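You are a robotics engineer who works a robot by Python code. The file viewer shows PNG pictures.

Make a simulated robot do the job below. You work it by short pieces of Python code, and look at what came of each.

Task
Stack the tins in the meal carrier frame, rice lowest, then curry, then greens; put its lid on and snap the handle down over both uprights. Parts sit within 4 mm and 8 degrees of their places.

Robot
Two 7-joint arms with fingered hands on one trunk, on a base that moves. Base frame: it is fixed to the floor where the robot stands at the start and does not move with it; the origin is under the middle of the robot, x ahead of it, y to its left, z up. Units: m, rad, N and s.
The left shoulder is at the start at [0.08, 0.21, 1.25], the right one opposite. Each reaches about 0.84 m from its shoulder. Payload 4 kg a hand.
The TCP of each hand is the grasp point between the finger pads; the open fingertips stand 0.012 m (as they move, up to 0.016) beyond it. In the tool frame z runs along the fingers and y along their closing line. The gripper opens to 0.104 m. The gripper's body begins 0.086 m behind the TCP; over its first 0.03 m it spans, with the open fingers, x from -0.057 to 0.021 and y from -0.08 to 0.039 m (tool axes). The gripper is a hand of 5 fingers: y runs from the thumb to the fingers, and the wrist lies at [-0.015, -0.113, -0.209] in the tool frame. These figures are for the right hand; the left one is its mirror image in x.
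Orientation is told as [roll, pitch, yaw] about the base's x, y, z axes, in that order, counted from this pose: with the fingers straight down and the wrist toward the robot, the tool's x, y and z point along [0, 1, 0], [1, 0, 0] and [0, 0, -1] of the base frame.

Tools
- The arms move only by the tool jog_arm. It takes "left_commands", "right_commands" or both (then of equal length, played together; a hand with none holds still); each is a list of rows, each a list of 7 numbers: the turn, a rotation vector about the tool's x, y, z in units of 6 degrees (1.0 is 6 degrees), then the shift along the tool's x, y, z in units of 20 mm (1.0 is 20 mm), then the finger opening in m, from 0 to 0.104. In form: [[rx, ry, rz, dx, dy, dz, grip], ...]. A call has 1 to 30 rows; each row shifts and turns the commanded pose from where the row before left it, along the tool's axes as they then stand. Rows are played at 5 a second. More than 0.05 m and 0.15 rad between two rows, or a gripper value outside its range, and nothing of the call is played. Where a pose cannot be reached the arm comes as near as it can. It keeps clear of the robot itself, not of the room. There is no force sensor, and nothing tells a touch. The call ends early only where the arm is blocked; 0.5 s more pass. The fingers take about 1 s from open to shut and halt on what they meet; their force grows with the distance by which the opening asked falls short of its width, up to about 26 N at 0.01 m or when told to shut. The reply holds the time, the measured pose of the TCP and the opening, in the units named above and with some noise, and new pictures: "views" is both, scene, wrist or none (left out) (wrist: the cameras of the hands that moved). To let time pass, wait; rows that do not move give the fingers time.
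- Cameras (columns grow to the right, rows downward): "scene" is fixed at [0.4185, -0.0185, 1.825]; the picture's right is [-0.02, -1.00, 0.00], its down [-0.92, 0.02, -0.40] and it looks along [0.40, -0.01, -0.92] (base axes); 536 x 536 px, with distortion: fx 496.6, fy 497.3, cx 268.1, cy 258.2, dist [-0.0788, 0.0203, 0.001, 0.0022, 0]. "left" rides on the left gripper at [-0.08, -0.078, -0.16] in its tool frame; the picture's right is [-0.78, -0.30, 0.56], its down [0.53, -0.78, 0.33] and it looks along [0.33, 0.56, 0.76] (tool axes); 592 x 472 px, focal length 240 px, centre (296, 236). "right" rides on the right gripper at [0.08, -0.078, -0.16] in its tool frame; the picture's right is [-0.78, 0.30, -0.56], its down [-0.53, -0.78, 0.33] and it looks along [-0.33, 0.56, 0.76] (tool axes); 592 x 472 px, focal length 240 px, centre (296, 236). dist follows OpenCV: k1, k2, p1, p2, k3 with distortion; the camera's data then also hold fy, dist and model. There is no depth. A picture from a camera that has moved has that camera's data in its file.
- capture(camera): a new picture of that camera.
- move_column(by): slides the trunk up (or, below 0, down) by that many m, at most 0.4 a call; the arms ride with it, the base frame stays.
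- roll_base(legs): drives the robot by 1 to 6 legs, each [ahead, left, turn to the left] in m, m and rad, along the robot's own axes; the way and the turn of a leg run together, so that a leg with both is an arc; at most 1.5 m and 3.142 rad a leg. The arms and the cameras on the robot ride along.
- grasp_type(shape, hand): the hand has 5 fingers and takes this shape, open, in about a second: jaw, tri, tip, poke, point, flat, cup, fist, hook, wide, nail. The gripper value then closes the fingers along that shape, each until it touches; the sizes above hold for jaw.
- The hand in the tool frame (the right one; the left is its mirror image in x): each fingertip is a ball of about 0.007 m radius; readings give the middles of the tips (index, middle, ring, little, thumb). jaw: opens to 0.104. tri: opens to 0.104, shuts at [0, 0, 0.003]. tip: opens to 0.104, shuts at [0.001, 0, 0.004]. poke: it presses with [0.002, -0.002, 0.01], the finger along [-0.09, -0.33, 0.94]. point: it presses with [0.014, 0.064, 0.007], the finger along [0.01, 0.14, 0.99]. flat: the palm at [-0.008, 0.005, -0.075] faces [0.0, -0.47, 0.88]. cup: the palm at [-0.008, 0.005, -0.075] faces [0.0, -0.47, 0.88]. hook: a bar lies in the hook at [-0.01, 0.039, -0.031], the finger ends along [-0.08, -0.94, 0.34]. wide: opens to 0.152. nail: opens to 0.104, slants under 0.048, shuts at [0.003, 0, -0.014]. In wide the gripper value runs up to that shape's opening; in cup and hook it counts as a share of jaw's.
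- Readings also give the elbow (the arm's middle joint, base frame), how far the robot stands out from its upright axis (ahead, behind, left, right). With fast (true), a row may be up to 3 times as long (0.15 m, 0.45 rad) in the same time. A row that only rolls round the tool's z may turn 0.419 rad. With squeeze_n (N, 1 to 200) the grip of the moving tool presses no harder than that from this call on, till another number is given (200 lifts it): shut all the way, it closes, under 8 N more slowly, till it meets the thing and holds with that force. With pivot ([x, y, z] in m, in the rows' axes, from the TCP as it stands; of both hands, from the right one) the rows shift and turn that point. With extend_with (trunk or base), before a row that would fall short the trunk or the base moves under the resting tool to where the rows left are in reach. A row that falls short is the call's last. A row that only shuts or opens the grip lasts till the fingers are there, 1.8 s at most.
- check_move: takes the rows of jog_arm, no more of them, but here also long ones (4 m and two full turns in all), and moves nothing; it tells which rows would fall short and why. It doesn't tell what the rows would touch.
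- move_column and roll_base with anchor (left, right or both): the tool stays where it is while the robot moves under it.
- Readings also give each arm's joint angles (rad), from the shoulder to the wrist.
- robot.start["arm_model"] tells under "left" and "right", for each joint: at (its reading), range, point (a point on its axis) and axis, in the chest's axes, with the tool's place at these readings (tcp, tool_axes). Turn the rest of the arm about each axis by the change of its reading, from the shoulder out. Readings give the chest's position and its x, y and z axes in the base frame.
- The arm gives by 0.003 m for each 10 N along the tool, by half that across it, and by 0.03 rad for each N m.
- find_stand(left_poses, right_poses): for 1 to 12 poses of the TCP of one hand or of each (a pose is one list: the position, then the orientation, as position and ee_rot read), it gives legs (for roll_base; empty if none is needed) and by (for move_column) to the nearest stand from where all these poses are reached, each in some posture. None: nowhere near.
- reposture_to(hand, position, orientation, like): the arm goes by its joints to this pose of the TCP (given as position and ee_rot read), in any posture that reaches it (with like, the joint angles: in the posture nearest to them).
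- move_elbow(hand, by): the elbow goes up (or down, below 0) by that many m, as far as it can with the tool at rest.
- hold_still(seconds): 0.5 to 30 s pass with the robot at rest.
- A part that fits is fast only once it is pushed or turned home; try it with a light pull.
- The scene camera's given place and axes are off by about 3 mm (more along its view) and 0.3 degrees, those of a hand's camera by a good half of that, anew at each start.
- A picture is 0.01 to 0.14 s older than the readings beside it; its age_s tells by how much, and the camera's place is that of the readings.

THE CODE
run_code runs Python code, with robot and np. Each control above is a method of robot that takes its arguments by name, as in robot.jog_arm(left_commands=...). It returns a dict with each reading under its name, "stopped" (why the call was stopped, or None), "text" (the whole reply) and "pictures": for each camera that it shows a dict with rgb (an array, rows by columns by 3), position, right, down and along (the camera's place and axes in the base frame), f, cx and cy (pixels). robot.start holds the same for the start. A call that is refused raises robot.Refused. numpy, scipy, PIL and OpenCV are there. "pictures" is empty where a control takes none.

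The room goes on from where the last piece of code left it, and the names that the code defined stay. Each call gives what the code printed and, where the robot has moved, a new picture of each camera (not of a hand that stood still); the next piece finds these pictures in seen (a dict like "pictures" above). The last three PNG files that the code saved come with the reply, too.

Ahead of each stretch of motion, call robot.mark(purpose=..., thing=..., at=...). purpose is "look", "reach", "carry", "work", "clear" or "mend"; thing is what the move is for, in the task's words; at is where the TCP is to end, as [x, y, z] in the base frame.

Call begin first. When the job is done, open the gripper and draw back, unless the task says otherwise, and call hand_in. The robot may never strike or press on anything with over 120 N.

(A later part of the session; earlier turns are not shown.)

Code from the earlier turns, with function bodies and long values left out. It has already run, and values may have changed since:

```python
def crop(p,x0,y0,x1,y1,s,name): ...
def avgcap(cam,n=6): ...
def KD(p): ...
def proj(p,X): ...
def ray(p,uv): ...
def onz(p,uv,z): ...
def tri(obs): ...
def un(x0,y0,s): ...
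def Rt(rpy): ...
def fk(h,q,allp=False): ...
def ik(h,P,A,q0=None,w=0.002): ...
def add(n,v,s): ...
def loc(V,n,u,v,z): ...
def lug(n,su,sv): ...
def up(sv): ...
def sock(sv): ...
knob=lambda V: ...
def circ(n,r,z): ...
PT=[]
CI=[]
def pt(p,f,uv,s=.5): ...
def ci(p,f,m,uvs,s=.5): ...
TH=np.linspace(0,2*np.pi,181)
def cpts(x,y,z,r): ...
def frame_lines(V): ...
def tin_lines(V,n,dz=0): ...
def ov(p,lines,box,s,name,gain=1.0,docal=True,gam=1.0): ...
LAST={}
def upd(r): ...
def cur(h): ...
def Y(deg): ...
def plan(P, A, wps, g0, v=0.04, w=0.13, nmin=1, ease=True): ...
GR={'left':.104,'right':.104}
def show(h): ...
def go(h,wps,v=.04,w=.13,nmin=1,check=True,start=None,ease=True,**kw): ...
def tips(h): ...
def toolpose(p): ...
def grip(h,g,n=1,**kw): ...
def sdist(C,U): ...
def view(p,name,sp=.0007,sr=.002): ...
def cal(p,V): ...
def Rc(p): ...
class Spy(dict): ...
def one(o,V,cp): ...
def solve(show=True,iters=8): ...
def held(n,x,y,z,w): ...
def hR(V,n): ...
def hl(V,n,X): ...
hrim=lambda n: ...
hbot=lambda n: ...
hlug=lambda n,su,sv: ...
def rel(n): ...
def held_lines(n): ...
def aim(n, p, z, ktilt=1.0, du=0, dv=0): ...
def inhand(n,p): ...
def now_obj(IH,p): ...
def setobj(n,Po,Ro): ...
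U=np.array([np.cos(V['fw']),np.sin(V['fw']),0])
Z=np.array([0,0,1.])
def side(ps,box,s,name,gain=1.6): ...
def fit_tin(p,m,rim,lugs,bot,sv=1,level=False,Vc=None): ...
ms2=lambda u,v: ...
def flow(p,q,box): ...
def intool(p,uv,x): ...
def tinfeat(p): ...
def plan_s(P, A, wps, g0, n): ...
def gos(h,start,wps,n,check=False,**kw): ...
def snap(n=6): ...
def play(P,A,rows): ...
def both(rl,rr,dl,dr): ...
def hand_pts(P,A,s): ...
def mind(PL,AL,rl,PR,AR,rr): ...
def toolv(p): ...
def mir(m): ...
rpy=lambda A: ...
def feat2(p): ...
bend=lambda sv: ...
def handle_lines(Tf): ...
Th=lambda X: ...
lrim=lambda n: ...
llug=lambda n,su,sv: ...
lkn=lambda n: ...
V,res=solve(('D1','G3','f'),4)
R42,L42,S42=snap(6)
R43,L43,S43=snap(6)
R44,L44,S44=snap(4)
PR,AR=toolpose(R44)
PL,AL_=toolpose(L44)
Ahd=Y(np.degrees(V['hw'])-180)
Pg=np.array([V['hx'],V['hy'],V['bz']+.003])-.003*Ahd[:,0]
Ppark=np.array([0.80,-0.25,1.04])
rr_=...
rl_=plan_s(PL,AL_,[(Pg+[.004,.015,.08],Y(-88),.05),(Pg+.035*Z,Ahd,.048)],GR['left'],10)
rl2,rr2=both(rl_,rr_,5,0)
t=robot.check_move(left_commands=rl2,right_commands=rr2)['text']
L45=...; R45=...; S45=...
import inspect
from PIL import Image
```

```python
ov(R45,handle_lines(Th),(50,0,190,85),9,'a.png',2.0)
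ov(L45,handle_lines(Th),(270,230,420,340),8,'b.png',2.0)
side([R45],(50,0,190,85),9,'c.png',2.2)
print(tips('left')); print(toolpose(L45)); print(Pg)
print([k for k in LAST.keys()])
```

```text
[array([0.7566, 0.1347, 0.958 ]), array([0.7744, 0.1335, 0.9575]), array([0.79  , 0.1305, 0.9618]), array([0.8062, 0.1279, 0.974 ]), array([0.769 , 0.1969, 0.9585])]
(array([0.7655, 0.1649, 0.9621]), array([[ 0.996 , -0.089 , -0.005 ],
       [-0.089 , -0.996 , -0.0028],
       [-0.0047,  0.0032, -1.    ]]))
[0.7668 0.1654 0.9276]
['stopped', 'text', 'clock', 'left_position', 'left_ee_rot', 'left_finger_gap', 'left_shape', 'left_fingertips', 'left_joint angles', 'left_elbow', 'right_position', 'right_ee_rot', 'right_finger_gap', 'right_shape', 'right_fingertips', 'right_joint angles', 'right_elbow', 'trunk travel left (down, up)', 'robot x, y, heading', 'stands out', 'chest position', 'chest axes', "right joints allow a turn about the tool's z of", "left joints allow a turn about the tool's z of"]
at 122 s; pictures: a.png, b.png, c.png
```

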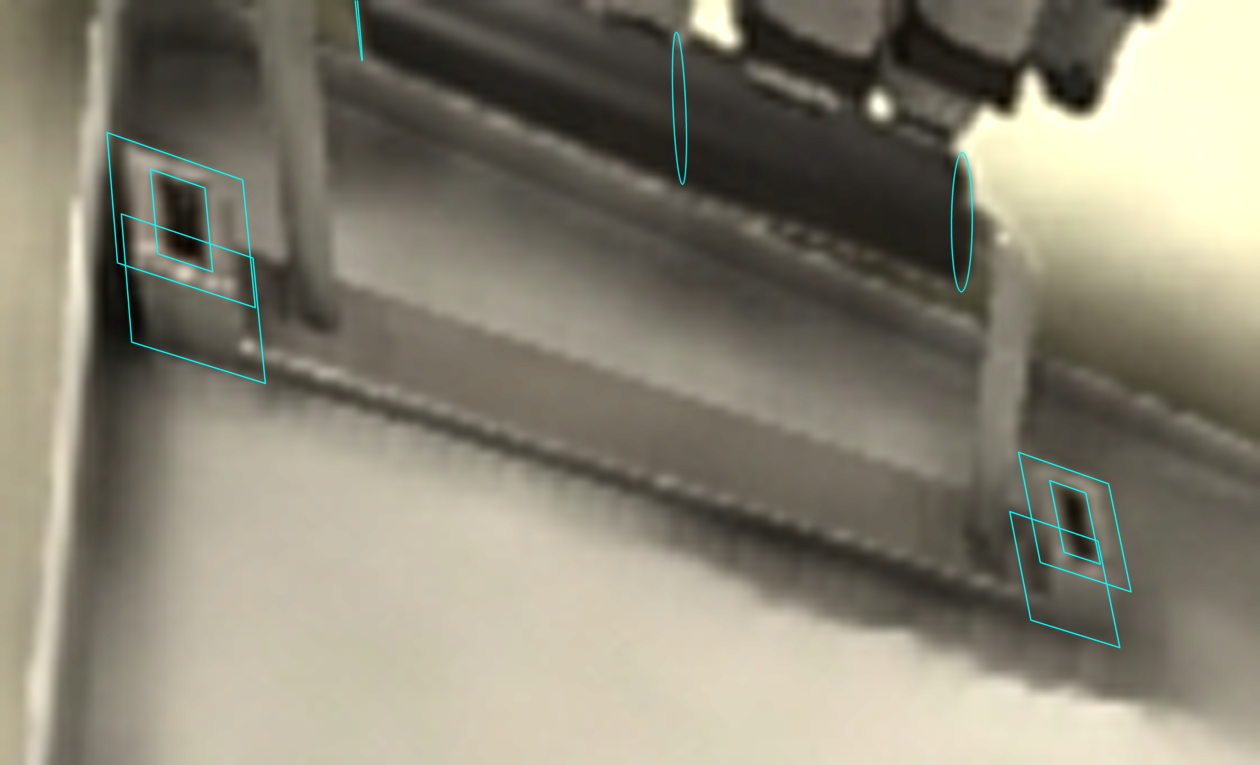

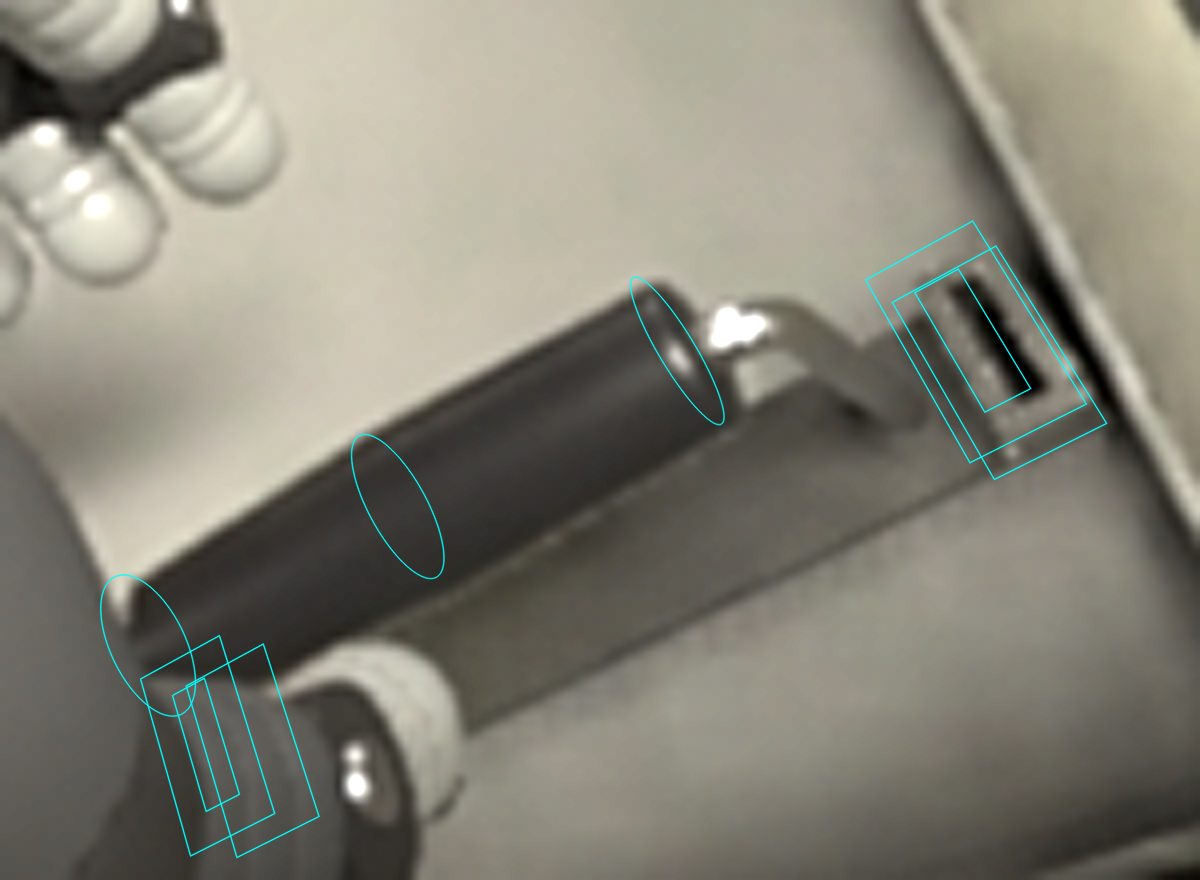

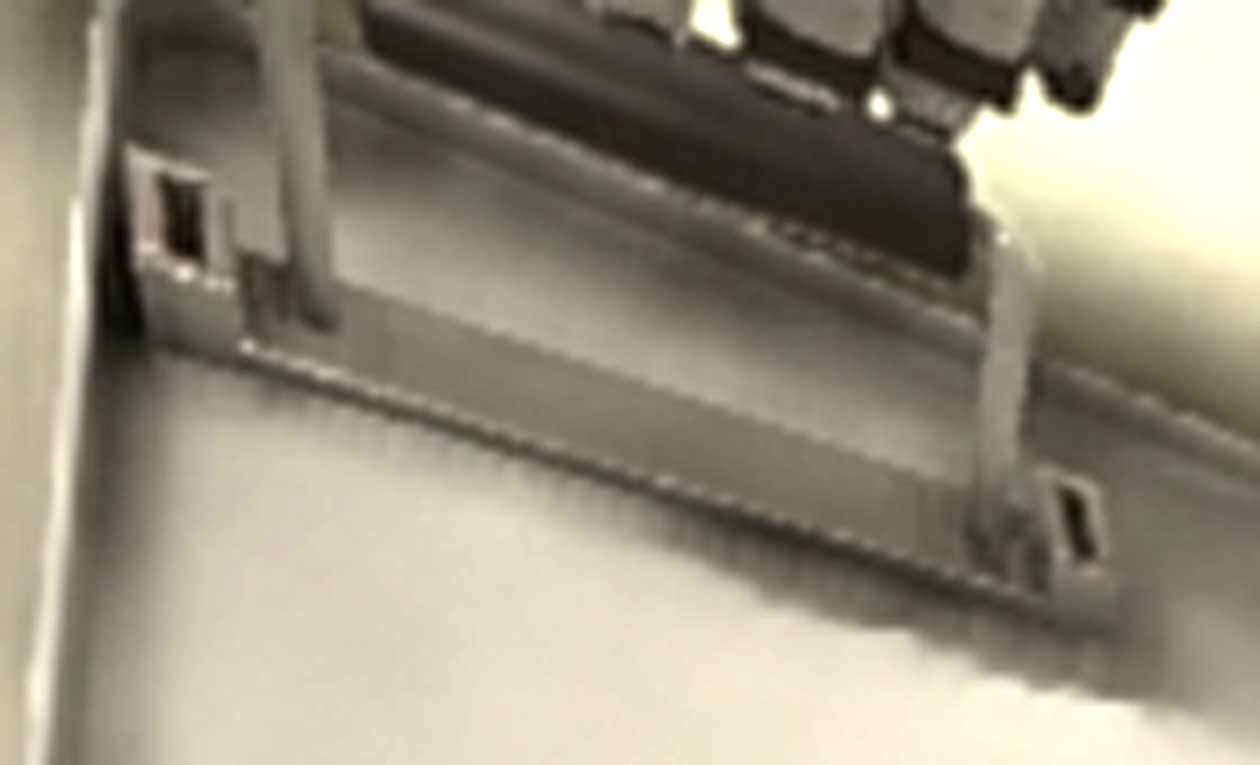

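```python
P0,A0=toolpose(L45)
Pg2=Pg+np.array([-0.0015,0.0001,0.0004])
robot.mark(purpose='reach',thing='handle',at=[float(x) for x in Pg2])
r=gos('left',(P0,A0),[(Pg2,Ahd,0.034)],5)
print(tips('left'))
grip('left',0.0,1,squeeze_n=200)
print(tips('left'))
R46,L46,S46=snap(6)
print(toolpose(L46))
ov(R46,handle_lines(Th),(50,0,190,85),9,'a.png',2.0)
ov(L46,handle_lines(Th),(250,210,440,350),6,'b.png',2.0)
print(flow(R45,R46,(60,12,90,45)),flow(R45,R46,(155,45,180,75)))
```

```text
max step 0.0105 0.002
left [0.7662 0.1657 0.9263] [  0.11  -0.17 -94.88] gap 0.0321 q [0.74, 0.653, -0.805, 1.253, 1.115, -1.724, -1.527] t 122.8 stopped None
 err [ 0.8858  0.2205 -1.6749] [-0.18 -0.1   0.27]
[array([0.7585, 0.1434, 0.9223]), array([0.7749, 0.1402, 0.9227]), array([0.7912, 0.139 , 0.9265]), array([0.8071, 0.1349, 0.9386]), array([0.7684, 0.1883, 0.923 ])]
left [0.7657 0.1652 0.9267] [  0.23  -0.17 -95.  ] gap 0.0128 q [0.74, 0.653, -0.805, 1.255, 1.115, -1.724, -1.529] t 124.3 stopped None
[[-0.0062, 0.0147, 0.0044], [0.0103, 0.0141, 0.0044], [0.0282, 0.0119, 0.0003], [0.0439, 0.0108, -0.0126], [-0.0009, -0.0145, 0.0024]]
[array([0.7583, 0.1511, 0.9223]), array([0.7747, 0.1502, 0.9224]), array([0.7928, 0.1509, 0.9265]), array([0.8084, 0.1507, 0.9395]), array([0.7661, 0.1797, 0.9243])]
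(array([0.7666, 0.1664, 0.9272]), array([[ 0.9959, -0.0901,  0.0043],
       [-0.0901, -0.9959, -0.004 ],
       [ 0.0046,  0.0036, -1.    ]]))
(array([-0.16,  1.62], dtype=float32), 0.934) (array([-0.4 , -1.79], dtype=float32), 0.711)
at 124 s; pictures: scene, left, a.png, b.png
```

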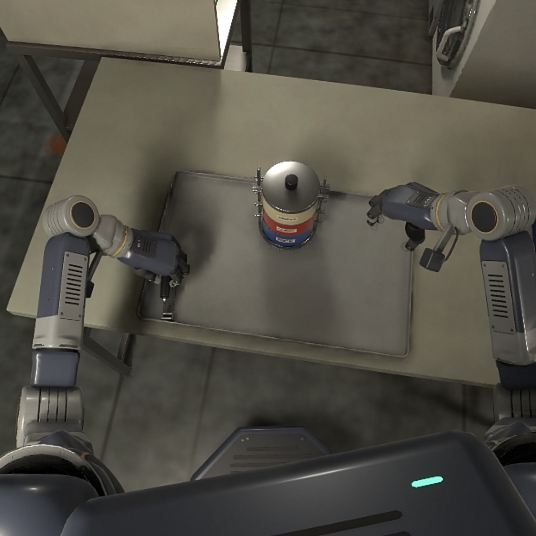

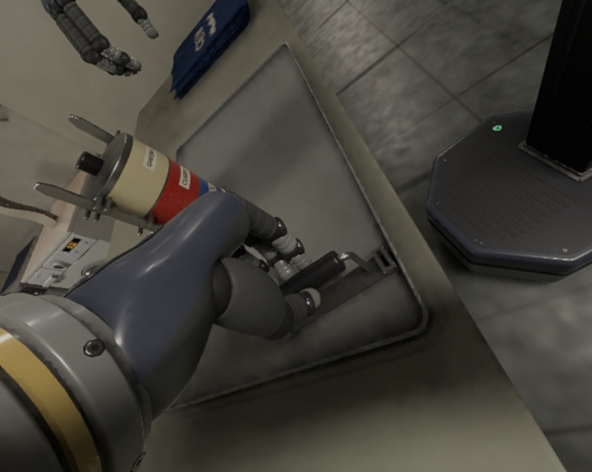

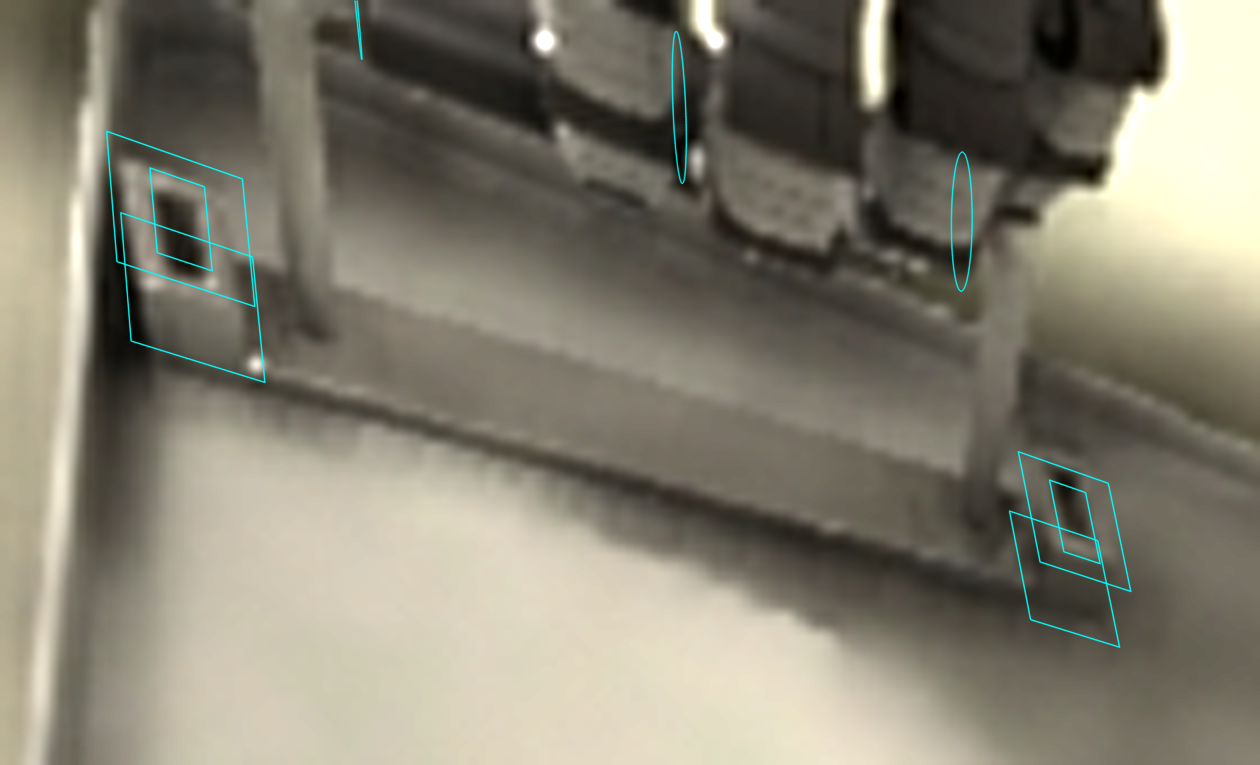

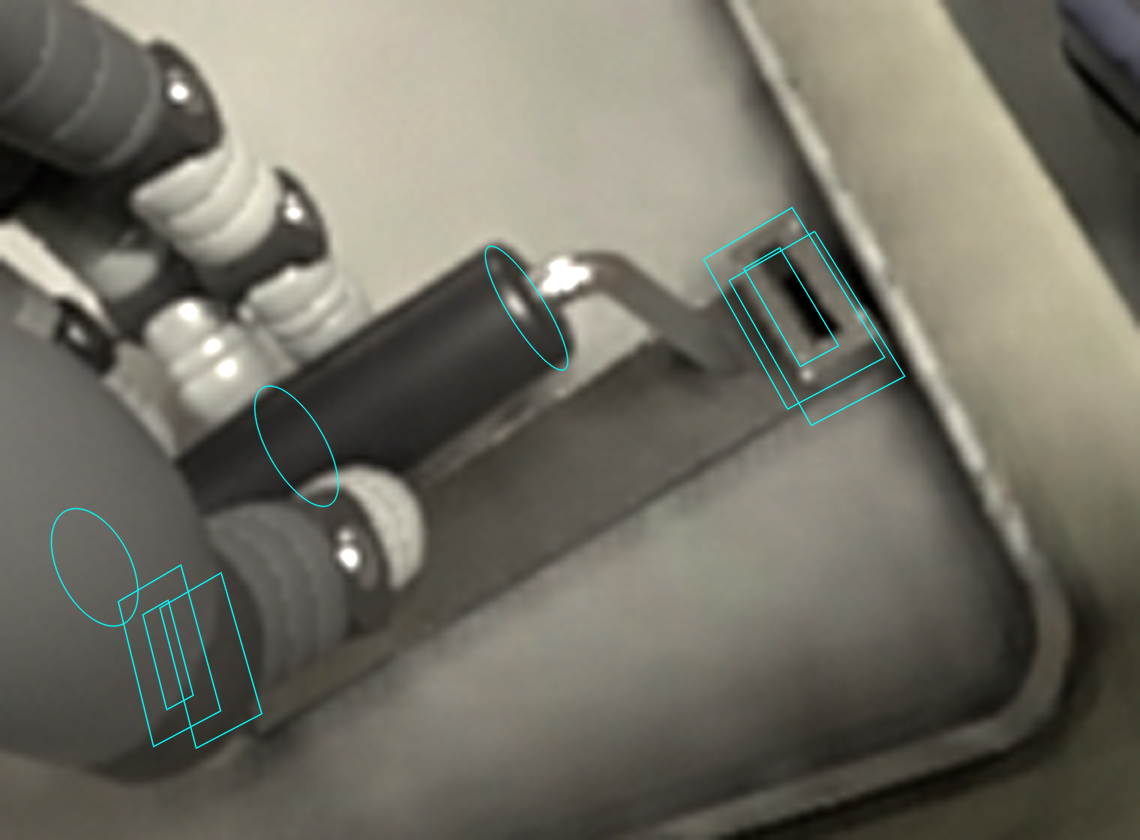

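```python
P0,A0=toolpose(L46)
Ph=np.array([0.9116,-0.0824,1.146]); Ah=Y(-12.4)
wps=[(P0+[0,0,0.035],A0,0.0),(np.array([0.795,0.13,1.085]),Y(-62),0.0),(np.array([0.862,0.015,1.158]),Y(-26),0.0),(Ph,Ah,0.0)]
r=gos('left',(P0,A0),wps,24,check=True)
print(r['text'] if isinstance(r,dict) else r)
print(GR)
```

```text
max step 0.0254 0.102
every row is in reach
left fingertips at the last pose, as now bent (base frame): [[0.924, -0.094, 1.141], [0.926, -0.078, 1.141], [0.928, -0.06, 1.145], [0.93, -0.045, 1.157], [0.897, -0.083, 1.142]]
left [ 0.9102 -0.0849  1.145 ] [  0.52   0.   -12.55] gap 0.012 q [-0.072, 1.19, -0.763, 1.192, 0.426, -1.553, 0.579] t 130.4 stopped None
 err [-1.4 -2.5 -1. ] [ 0.5  -0.11 -0.15]
clock: 130.4
left_position: [0.9102, -0.0849, 1.145]
left_ee_rot: [0.009, 0.0, -0.219]
left_finger_gap: 0.012
left_shape: wide
left_fingertips: [[-0.0039, 0.0143, 0.0036], [0.0113, 0.0143, 0.004], [0.0272, 0.011, -0.0004], [0.0439, 0.0108, -0.0126], [0.0007, -0.0137, 0.0027]]
left_joint angles: [-0.072, 1.19, -0.763, 1.192, 0.426, -1.553, 0.579]
left_elbow: [0.6505, 0.1612, 1.1988]
right_position: [0.8001, -0.2504, 1.0373]
right_ee_rot: [0.001, -0.008, 0.789]
right_finger_gap: 0.0486
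right_shape: wide
right_fingertips: [[0.0059, 0.0319, 0.0038], [-0.0112, 0.0317, 0.004], [-0.0275, 0.0319, 0.0003], [-0.0432, 0.0344, -0.0121], [0.0003, -0.0318, 0.003]]
right_joint angles: [0.894, 0.707, -0.895, 1.691, 0.965, -1.518, -0.503]
right_elbow: [0.4789, -0.4051, 1.0843]
left joints allow a turn about the tool's z of: [1.571, -1.396]
trunk travel left (down, up): [-0.696, 0.144]
robot x, y, heading: [0.2994, -0.0368, -0.004]
stands out: [0.67, 0.27, 0.278, 0.432]
chest position: [0.3007, -0.0432, 1.3218]
chest axes: [[1.0, -0.0028, -0.003], [0.0028, 1.0, 0.0009], [0.003, -0.0009, 1.0]]
{'left': 0.0, 'right': 0.05}
at 130 s; pictures: scene, left
```

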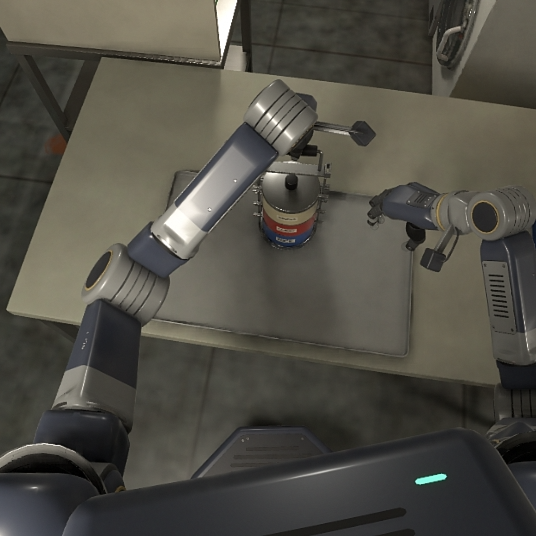

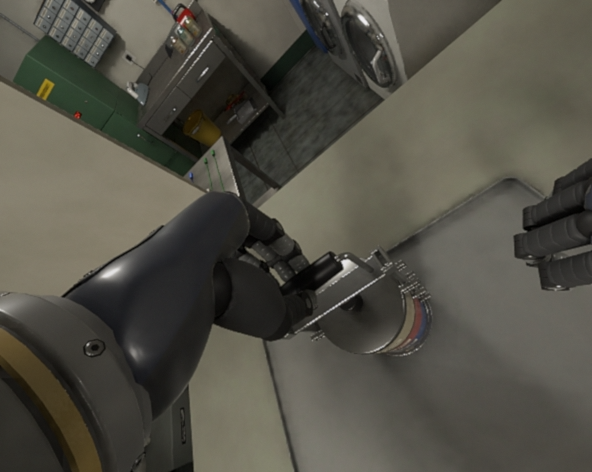

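```python
robot.mark(purpose='carry',thing='handle',at=[0.9116,-0.0824,1.104])
R47,L47,S47=snap(8)
print(toolpose(L47))
side([R47],(250,0,410,180),7,'a.png',1.8)
side([L47],(270,230,430,370),8,'b.png',1.8)
side([S47],(245,135,345,215),12,'c.png',1.6)
print(flow(L46,L47,(318,250,350,275)))
```

```text
(array([ 0.9111, -0.0838,  1.1435]), array([[ 0.215 ,  0.9766,  0.0038],
       [ 0.9765, -0.215 ,  0.0125],
       [ 0.0131,  0.001 , -0.9999]]))
(array([-2.95,  0.19], dtype=float32), 0.568)
at 130 s; pictures: a.png, b.png, c.png
```

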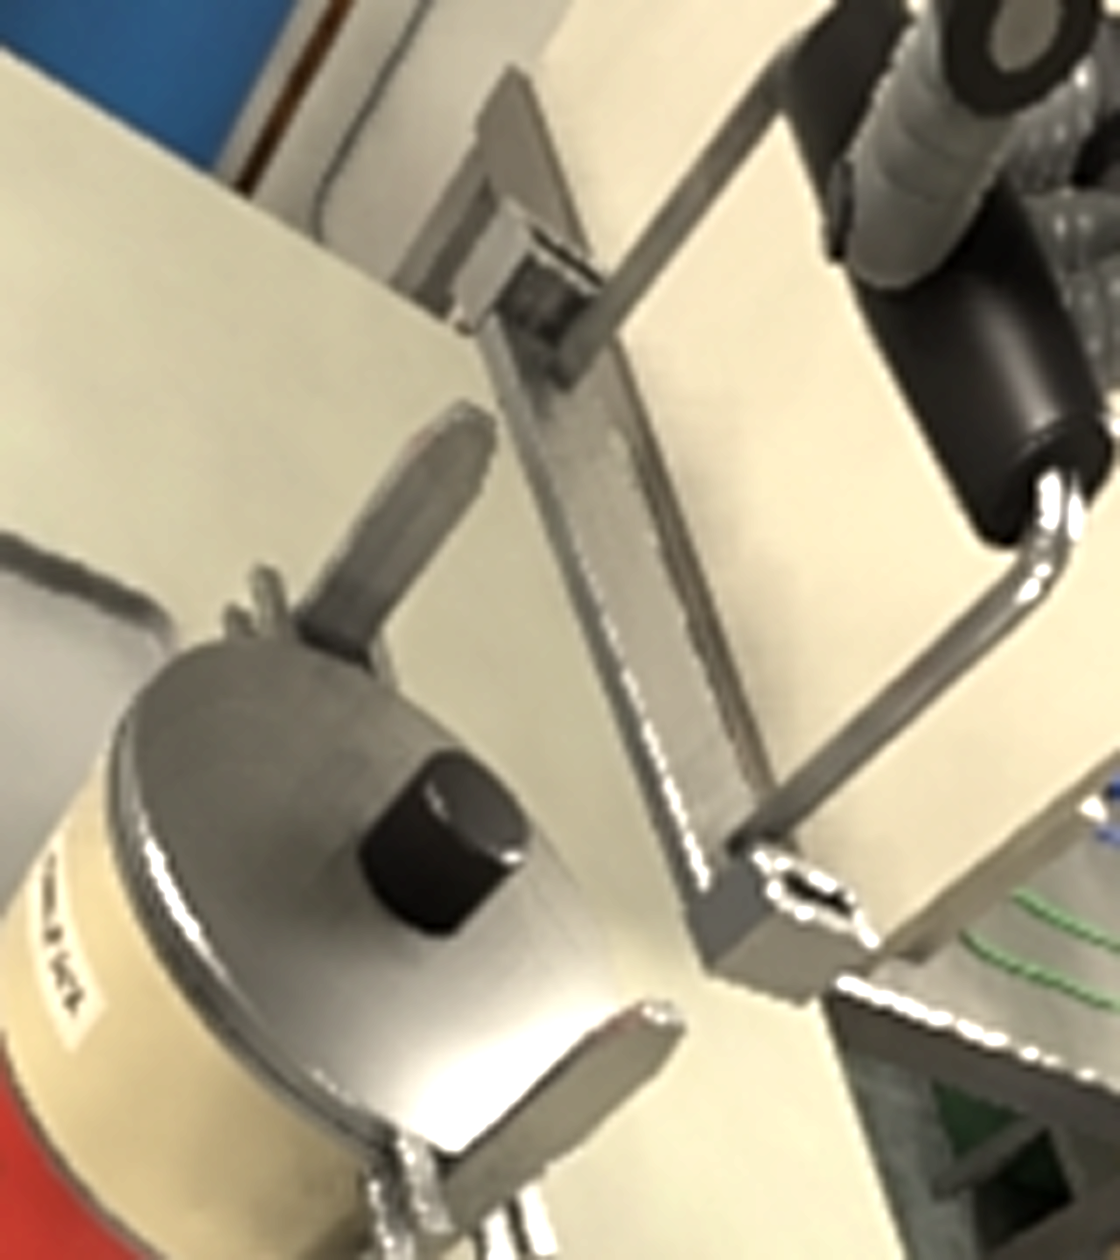

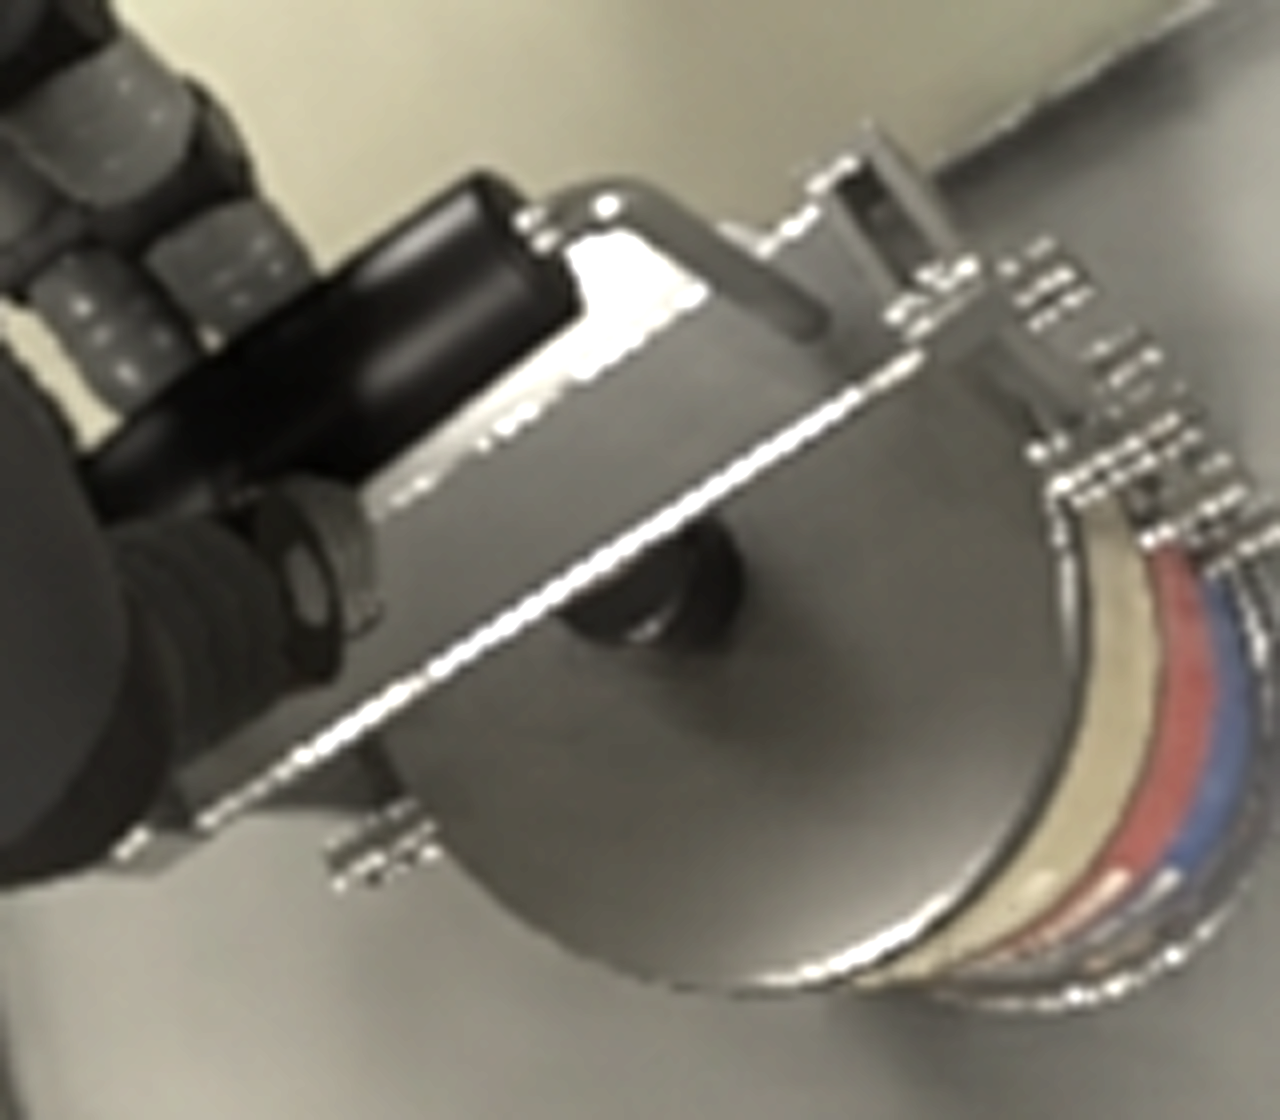

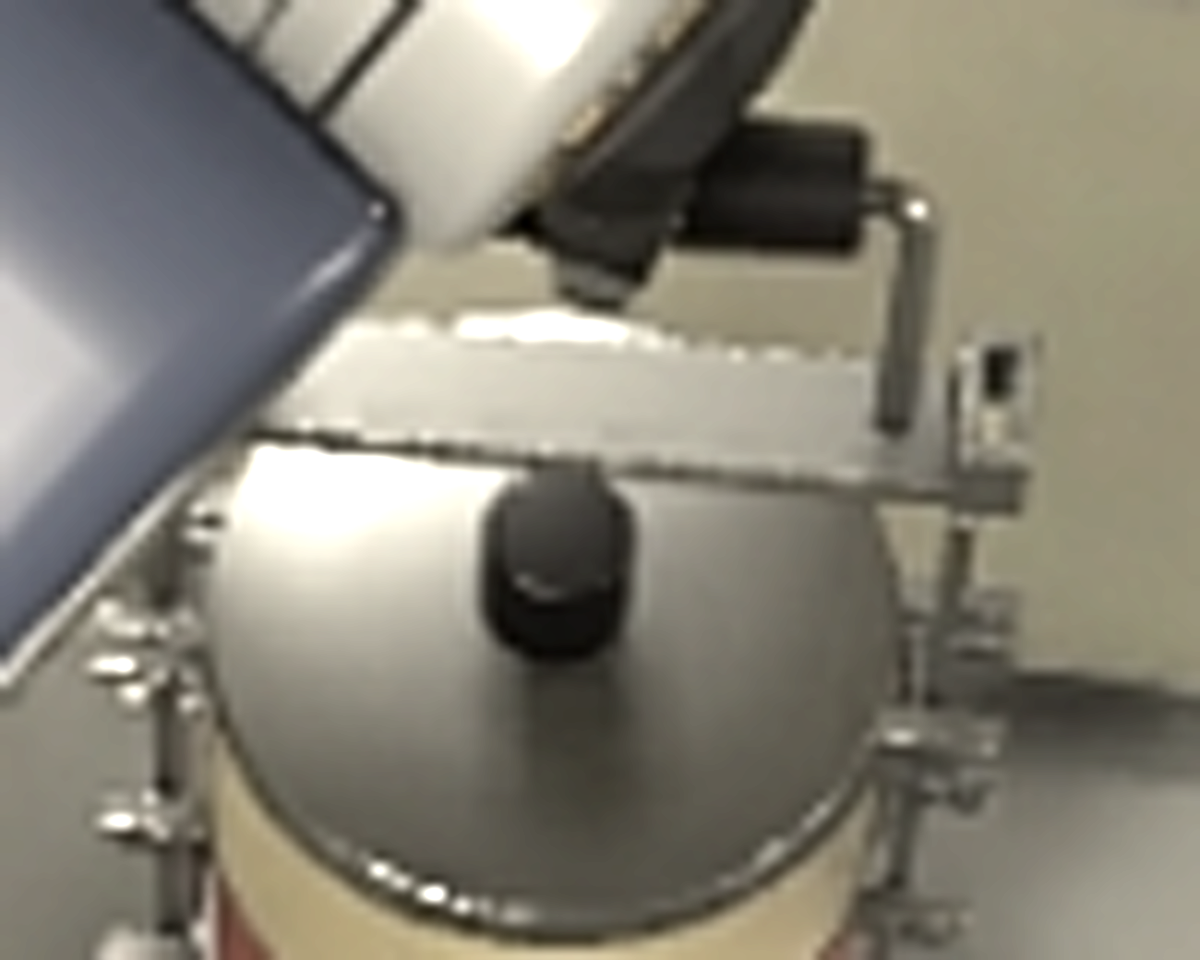

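```python
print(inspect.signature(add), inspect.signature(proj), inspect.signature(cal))
side([R47],(325,105,385,165),20,'a.png',1.5)
side([R47],(295,15,355,75),20,'b.png',1.7)
side([L47],(355,238,415,298),20,'c.png',2.0)
print(up(1)(V),up(-1)(V),sock(1)(V),sock(-1)(V),bend(1)(V))
print(hl(V,'N',[0.05,0,0]),hl(V,'N',[0,0.05,0]))
print([k for k in V if not (k[0] in 'RLTGDN' and (k[1].isdigit() or k[0]=='N'))])
print(len(PT),len(CI))
```

```text
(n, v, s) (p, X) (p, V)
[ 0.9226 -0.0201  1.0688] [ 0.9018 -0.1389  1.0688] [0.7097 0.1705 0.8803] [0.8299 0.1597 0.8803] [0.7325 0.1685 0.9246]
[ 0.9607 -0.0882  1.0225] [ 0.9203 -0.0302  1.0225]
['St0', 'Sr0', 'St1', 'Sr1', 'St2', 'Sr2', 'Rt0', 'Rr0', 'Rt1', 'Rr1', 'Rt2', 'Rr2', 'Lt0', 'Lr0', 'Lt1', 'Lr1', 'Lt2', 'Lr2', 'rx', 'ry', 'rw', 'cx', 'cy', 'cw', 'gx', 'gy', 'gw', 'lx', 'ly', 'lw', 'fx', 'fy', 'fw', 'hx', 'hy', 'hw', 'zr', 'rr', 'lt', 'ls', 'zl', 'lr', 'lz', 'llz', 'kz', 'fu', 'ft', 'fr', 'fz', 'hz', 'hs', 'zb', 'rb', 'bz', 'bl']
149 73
at 130 s; pictures: a.png, b.png, c.png
```

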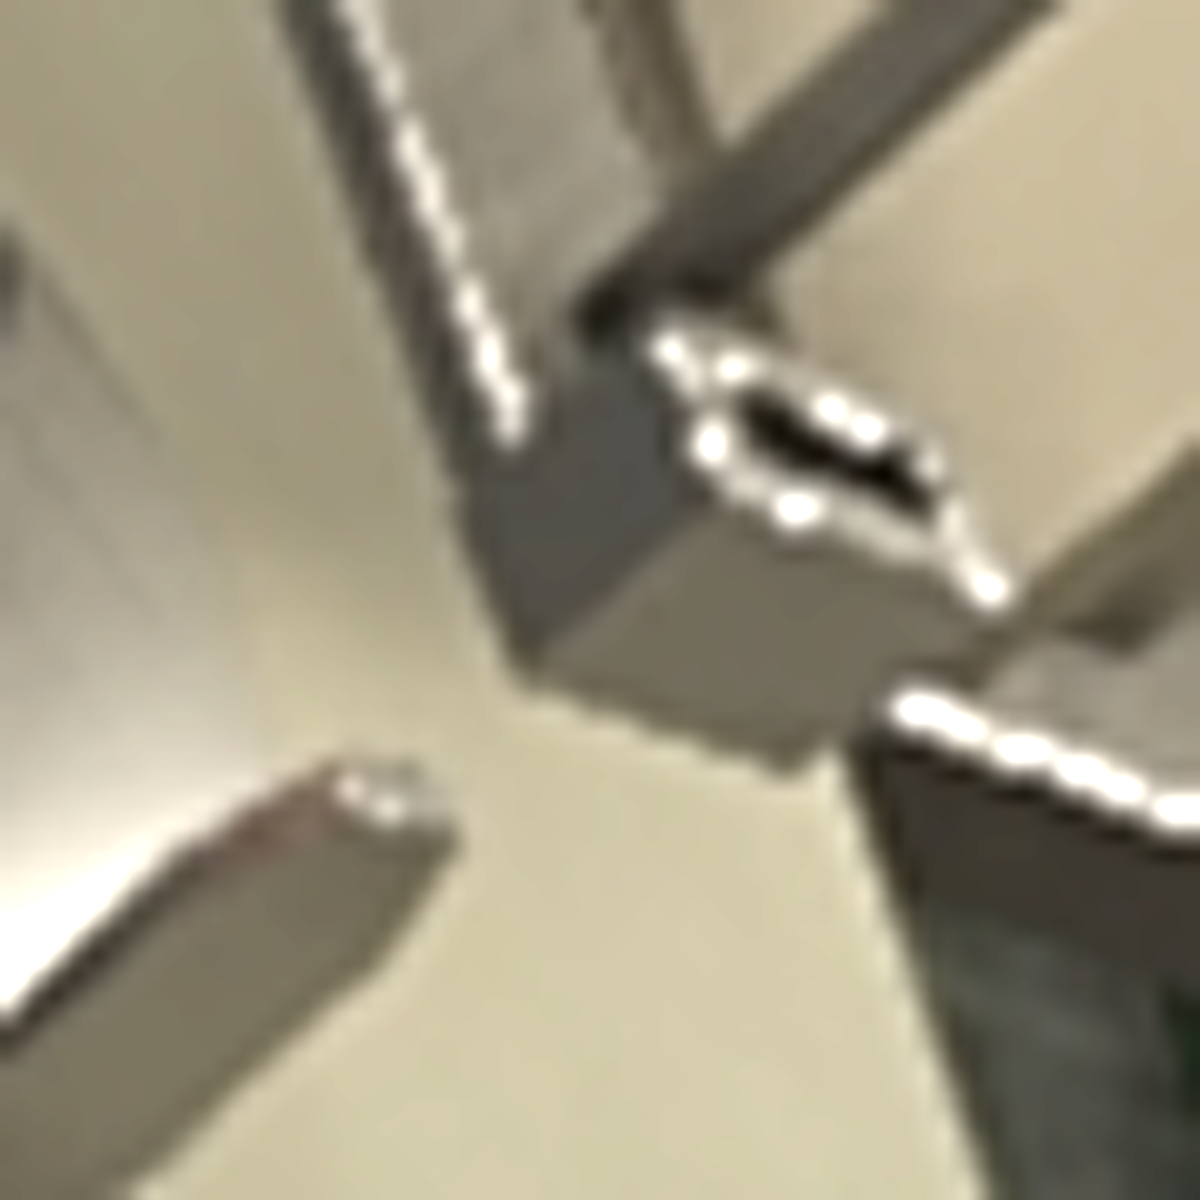

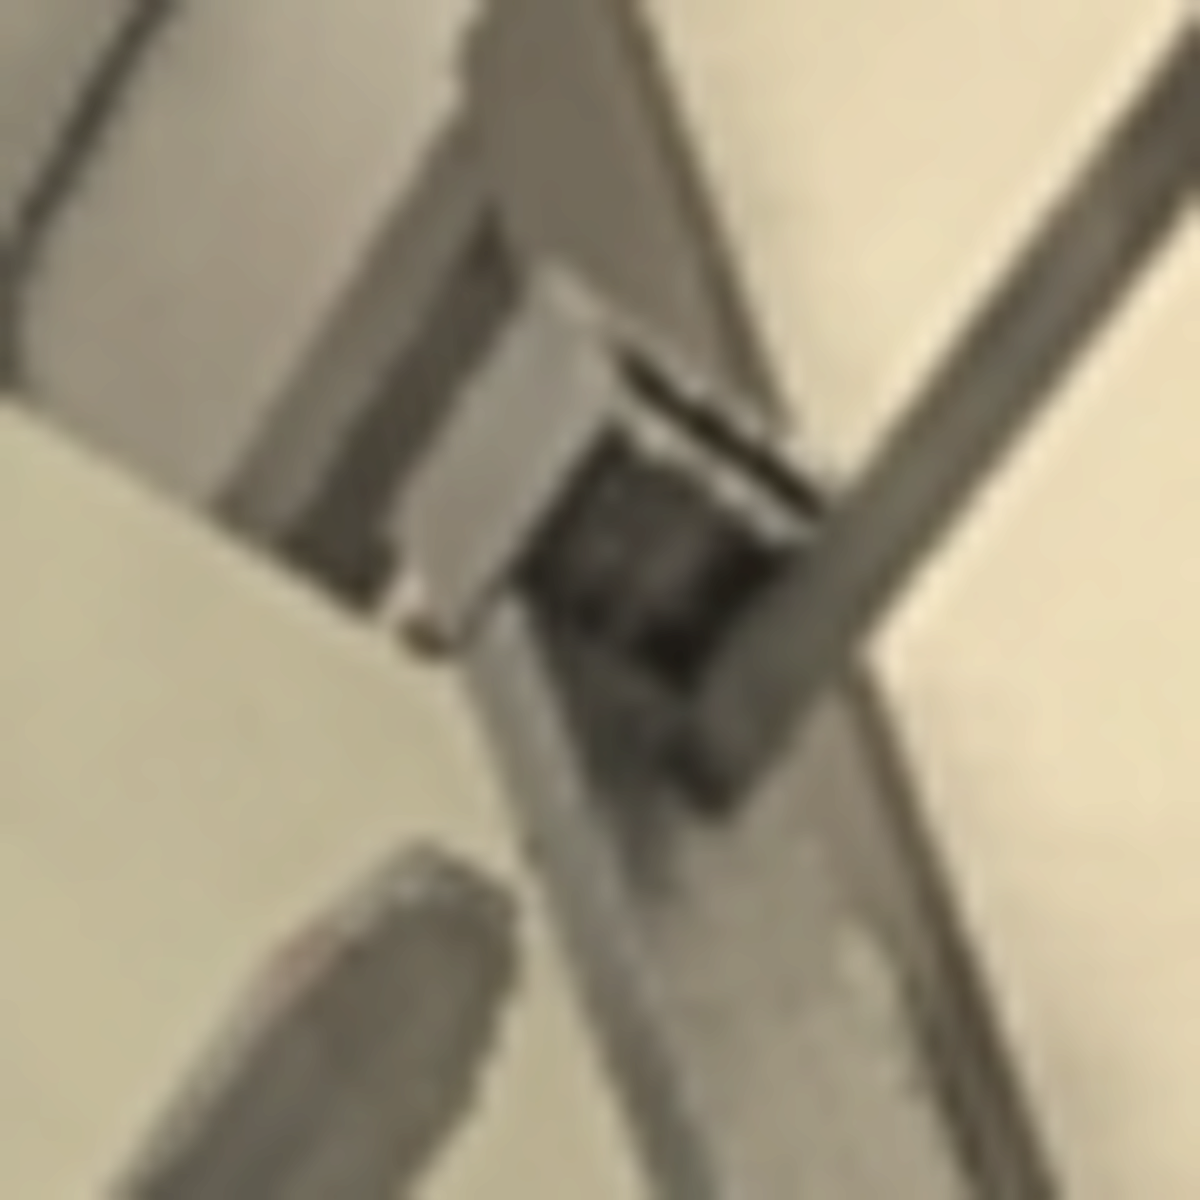

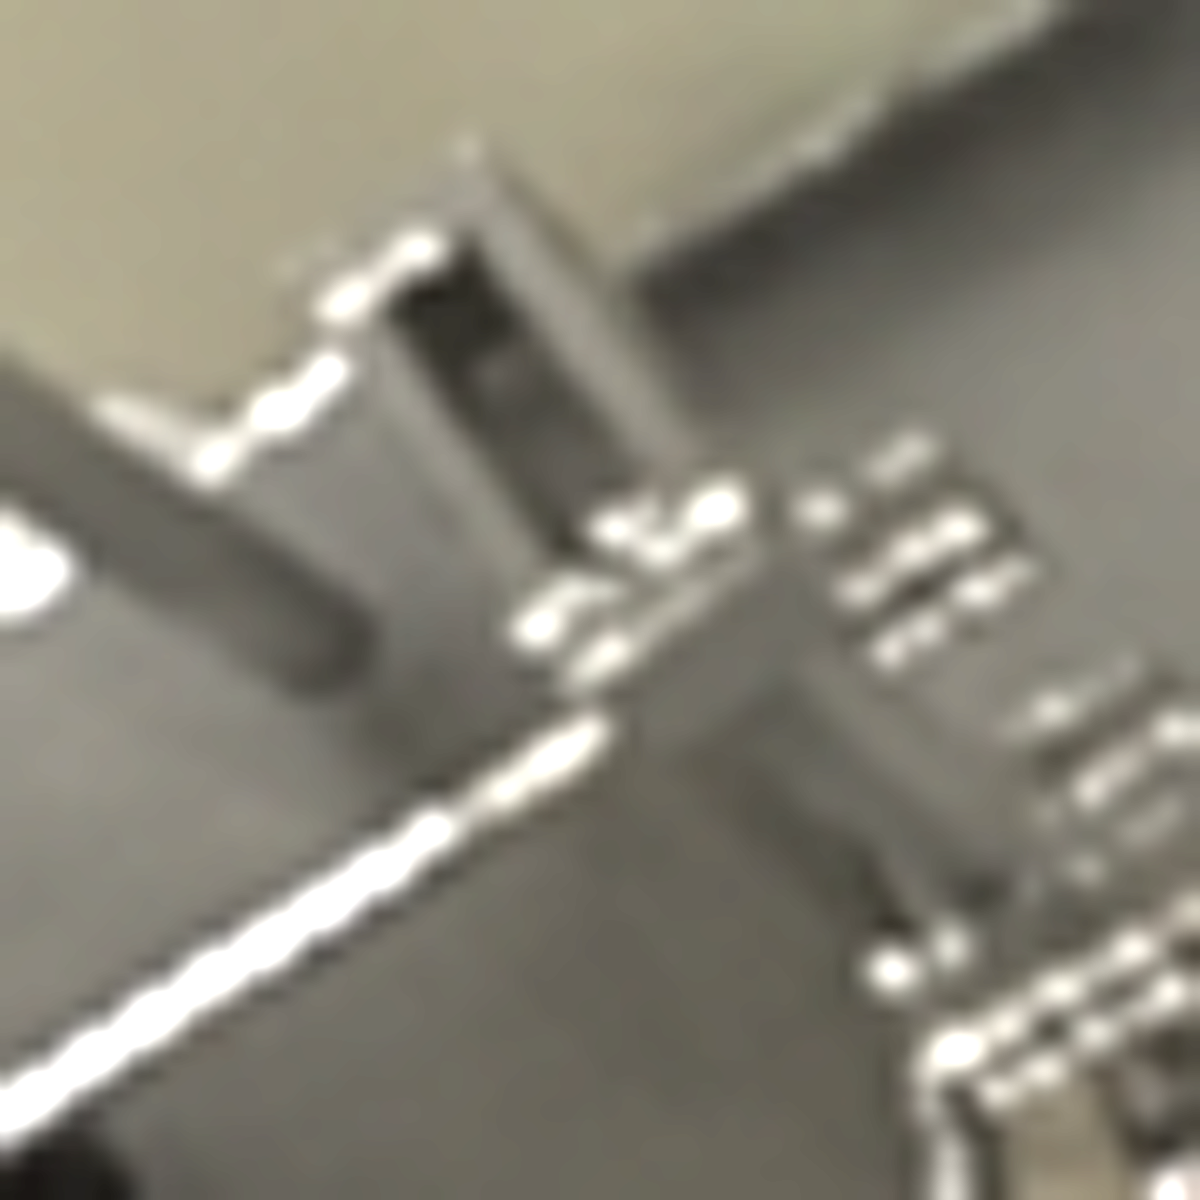

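```python
c=CI[-1]
print([type(x) for x in c]); print(c[2], c[3][:2], c[4]); 
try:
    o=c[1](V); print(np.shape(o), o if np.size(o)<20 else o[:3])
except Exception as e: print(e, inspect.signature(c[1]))
for c in CI[-8:]:
    o=c[1](V); print(c[0].get('name'),c[2],np.shape(o), np.mean(o,0), np.linalg.norm(o[0]-np.mean(o,0)))
print(L47.keys())
def circ(n,r,z): return hl(V,n,np.c_[r*np.cos(TH),r*np.sin(TH),0*TH+z])
ln=frame_lines(V)+[circ('N',V['lr'],0),circ('N',0.009,V['kz']-V['lz'])]
ov(L47,ln,(290,240,440,370),8,'a.png',1.8)
ov(R47,ln,(250,30,380,200),7,'b.png',1.8)
ov(S47,ln,(245,135,345,235),11,'c.png',1.6)
```

```text
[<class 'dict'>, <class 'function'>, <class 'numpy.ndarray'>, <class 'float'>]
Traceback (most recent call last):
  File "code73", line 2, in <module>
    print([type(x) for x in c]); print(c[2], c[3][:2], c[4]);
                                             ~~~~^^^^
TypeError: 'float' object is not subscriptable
at 130 s; pictures: none, as the robot has not moved
```

```python
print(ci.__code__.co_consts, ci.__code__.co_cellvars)
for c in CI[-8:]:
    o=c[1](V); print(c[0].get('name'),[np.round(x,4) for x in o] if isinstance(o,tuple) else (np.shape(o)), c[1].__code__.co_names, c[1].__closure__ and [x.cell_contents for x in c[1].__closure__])
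print(L47.keys())
def circ(n,r,z): return hl(V,n,np.c_[r*np.cos(TH),r*np.sin(TH),0*TH+z])
ln=frame_lines(V)+[circ('N',V['lr'],0),circ('N',0.009,V['kz']-V['lz'])]
ov(L47,ln,(290,240,440,370),8,'a.png',1.8)
ov(R47,ln,(250,30,380,200),7,'b.png',1.8)
ov(S47,ln,(245,135,345,235),11,'c.png',1.6)
```

```text
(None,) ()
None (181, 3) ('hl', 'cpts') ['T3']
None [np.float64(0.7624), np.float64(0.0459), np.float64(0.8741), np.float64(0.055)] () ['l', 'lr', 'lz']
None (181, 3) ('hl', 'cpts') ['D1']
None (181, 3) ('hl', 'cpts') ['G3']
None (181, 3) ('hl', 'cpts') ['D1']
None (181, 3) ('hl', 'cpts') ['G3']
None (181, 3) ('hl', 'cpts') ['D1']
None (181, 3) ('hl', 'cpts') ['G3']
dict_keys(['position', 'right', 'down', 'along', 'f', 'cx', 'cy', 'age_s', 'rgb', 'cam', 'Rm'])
at 130 s; pictures: a.png, b.png, c.png
```

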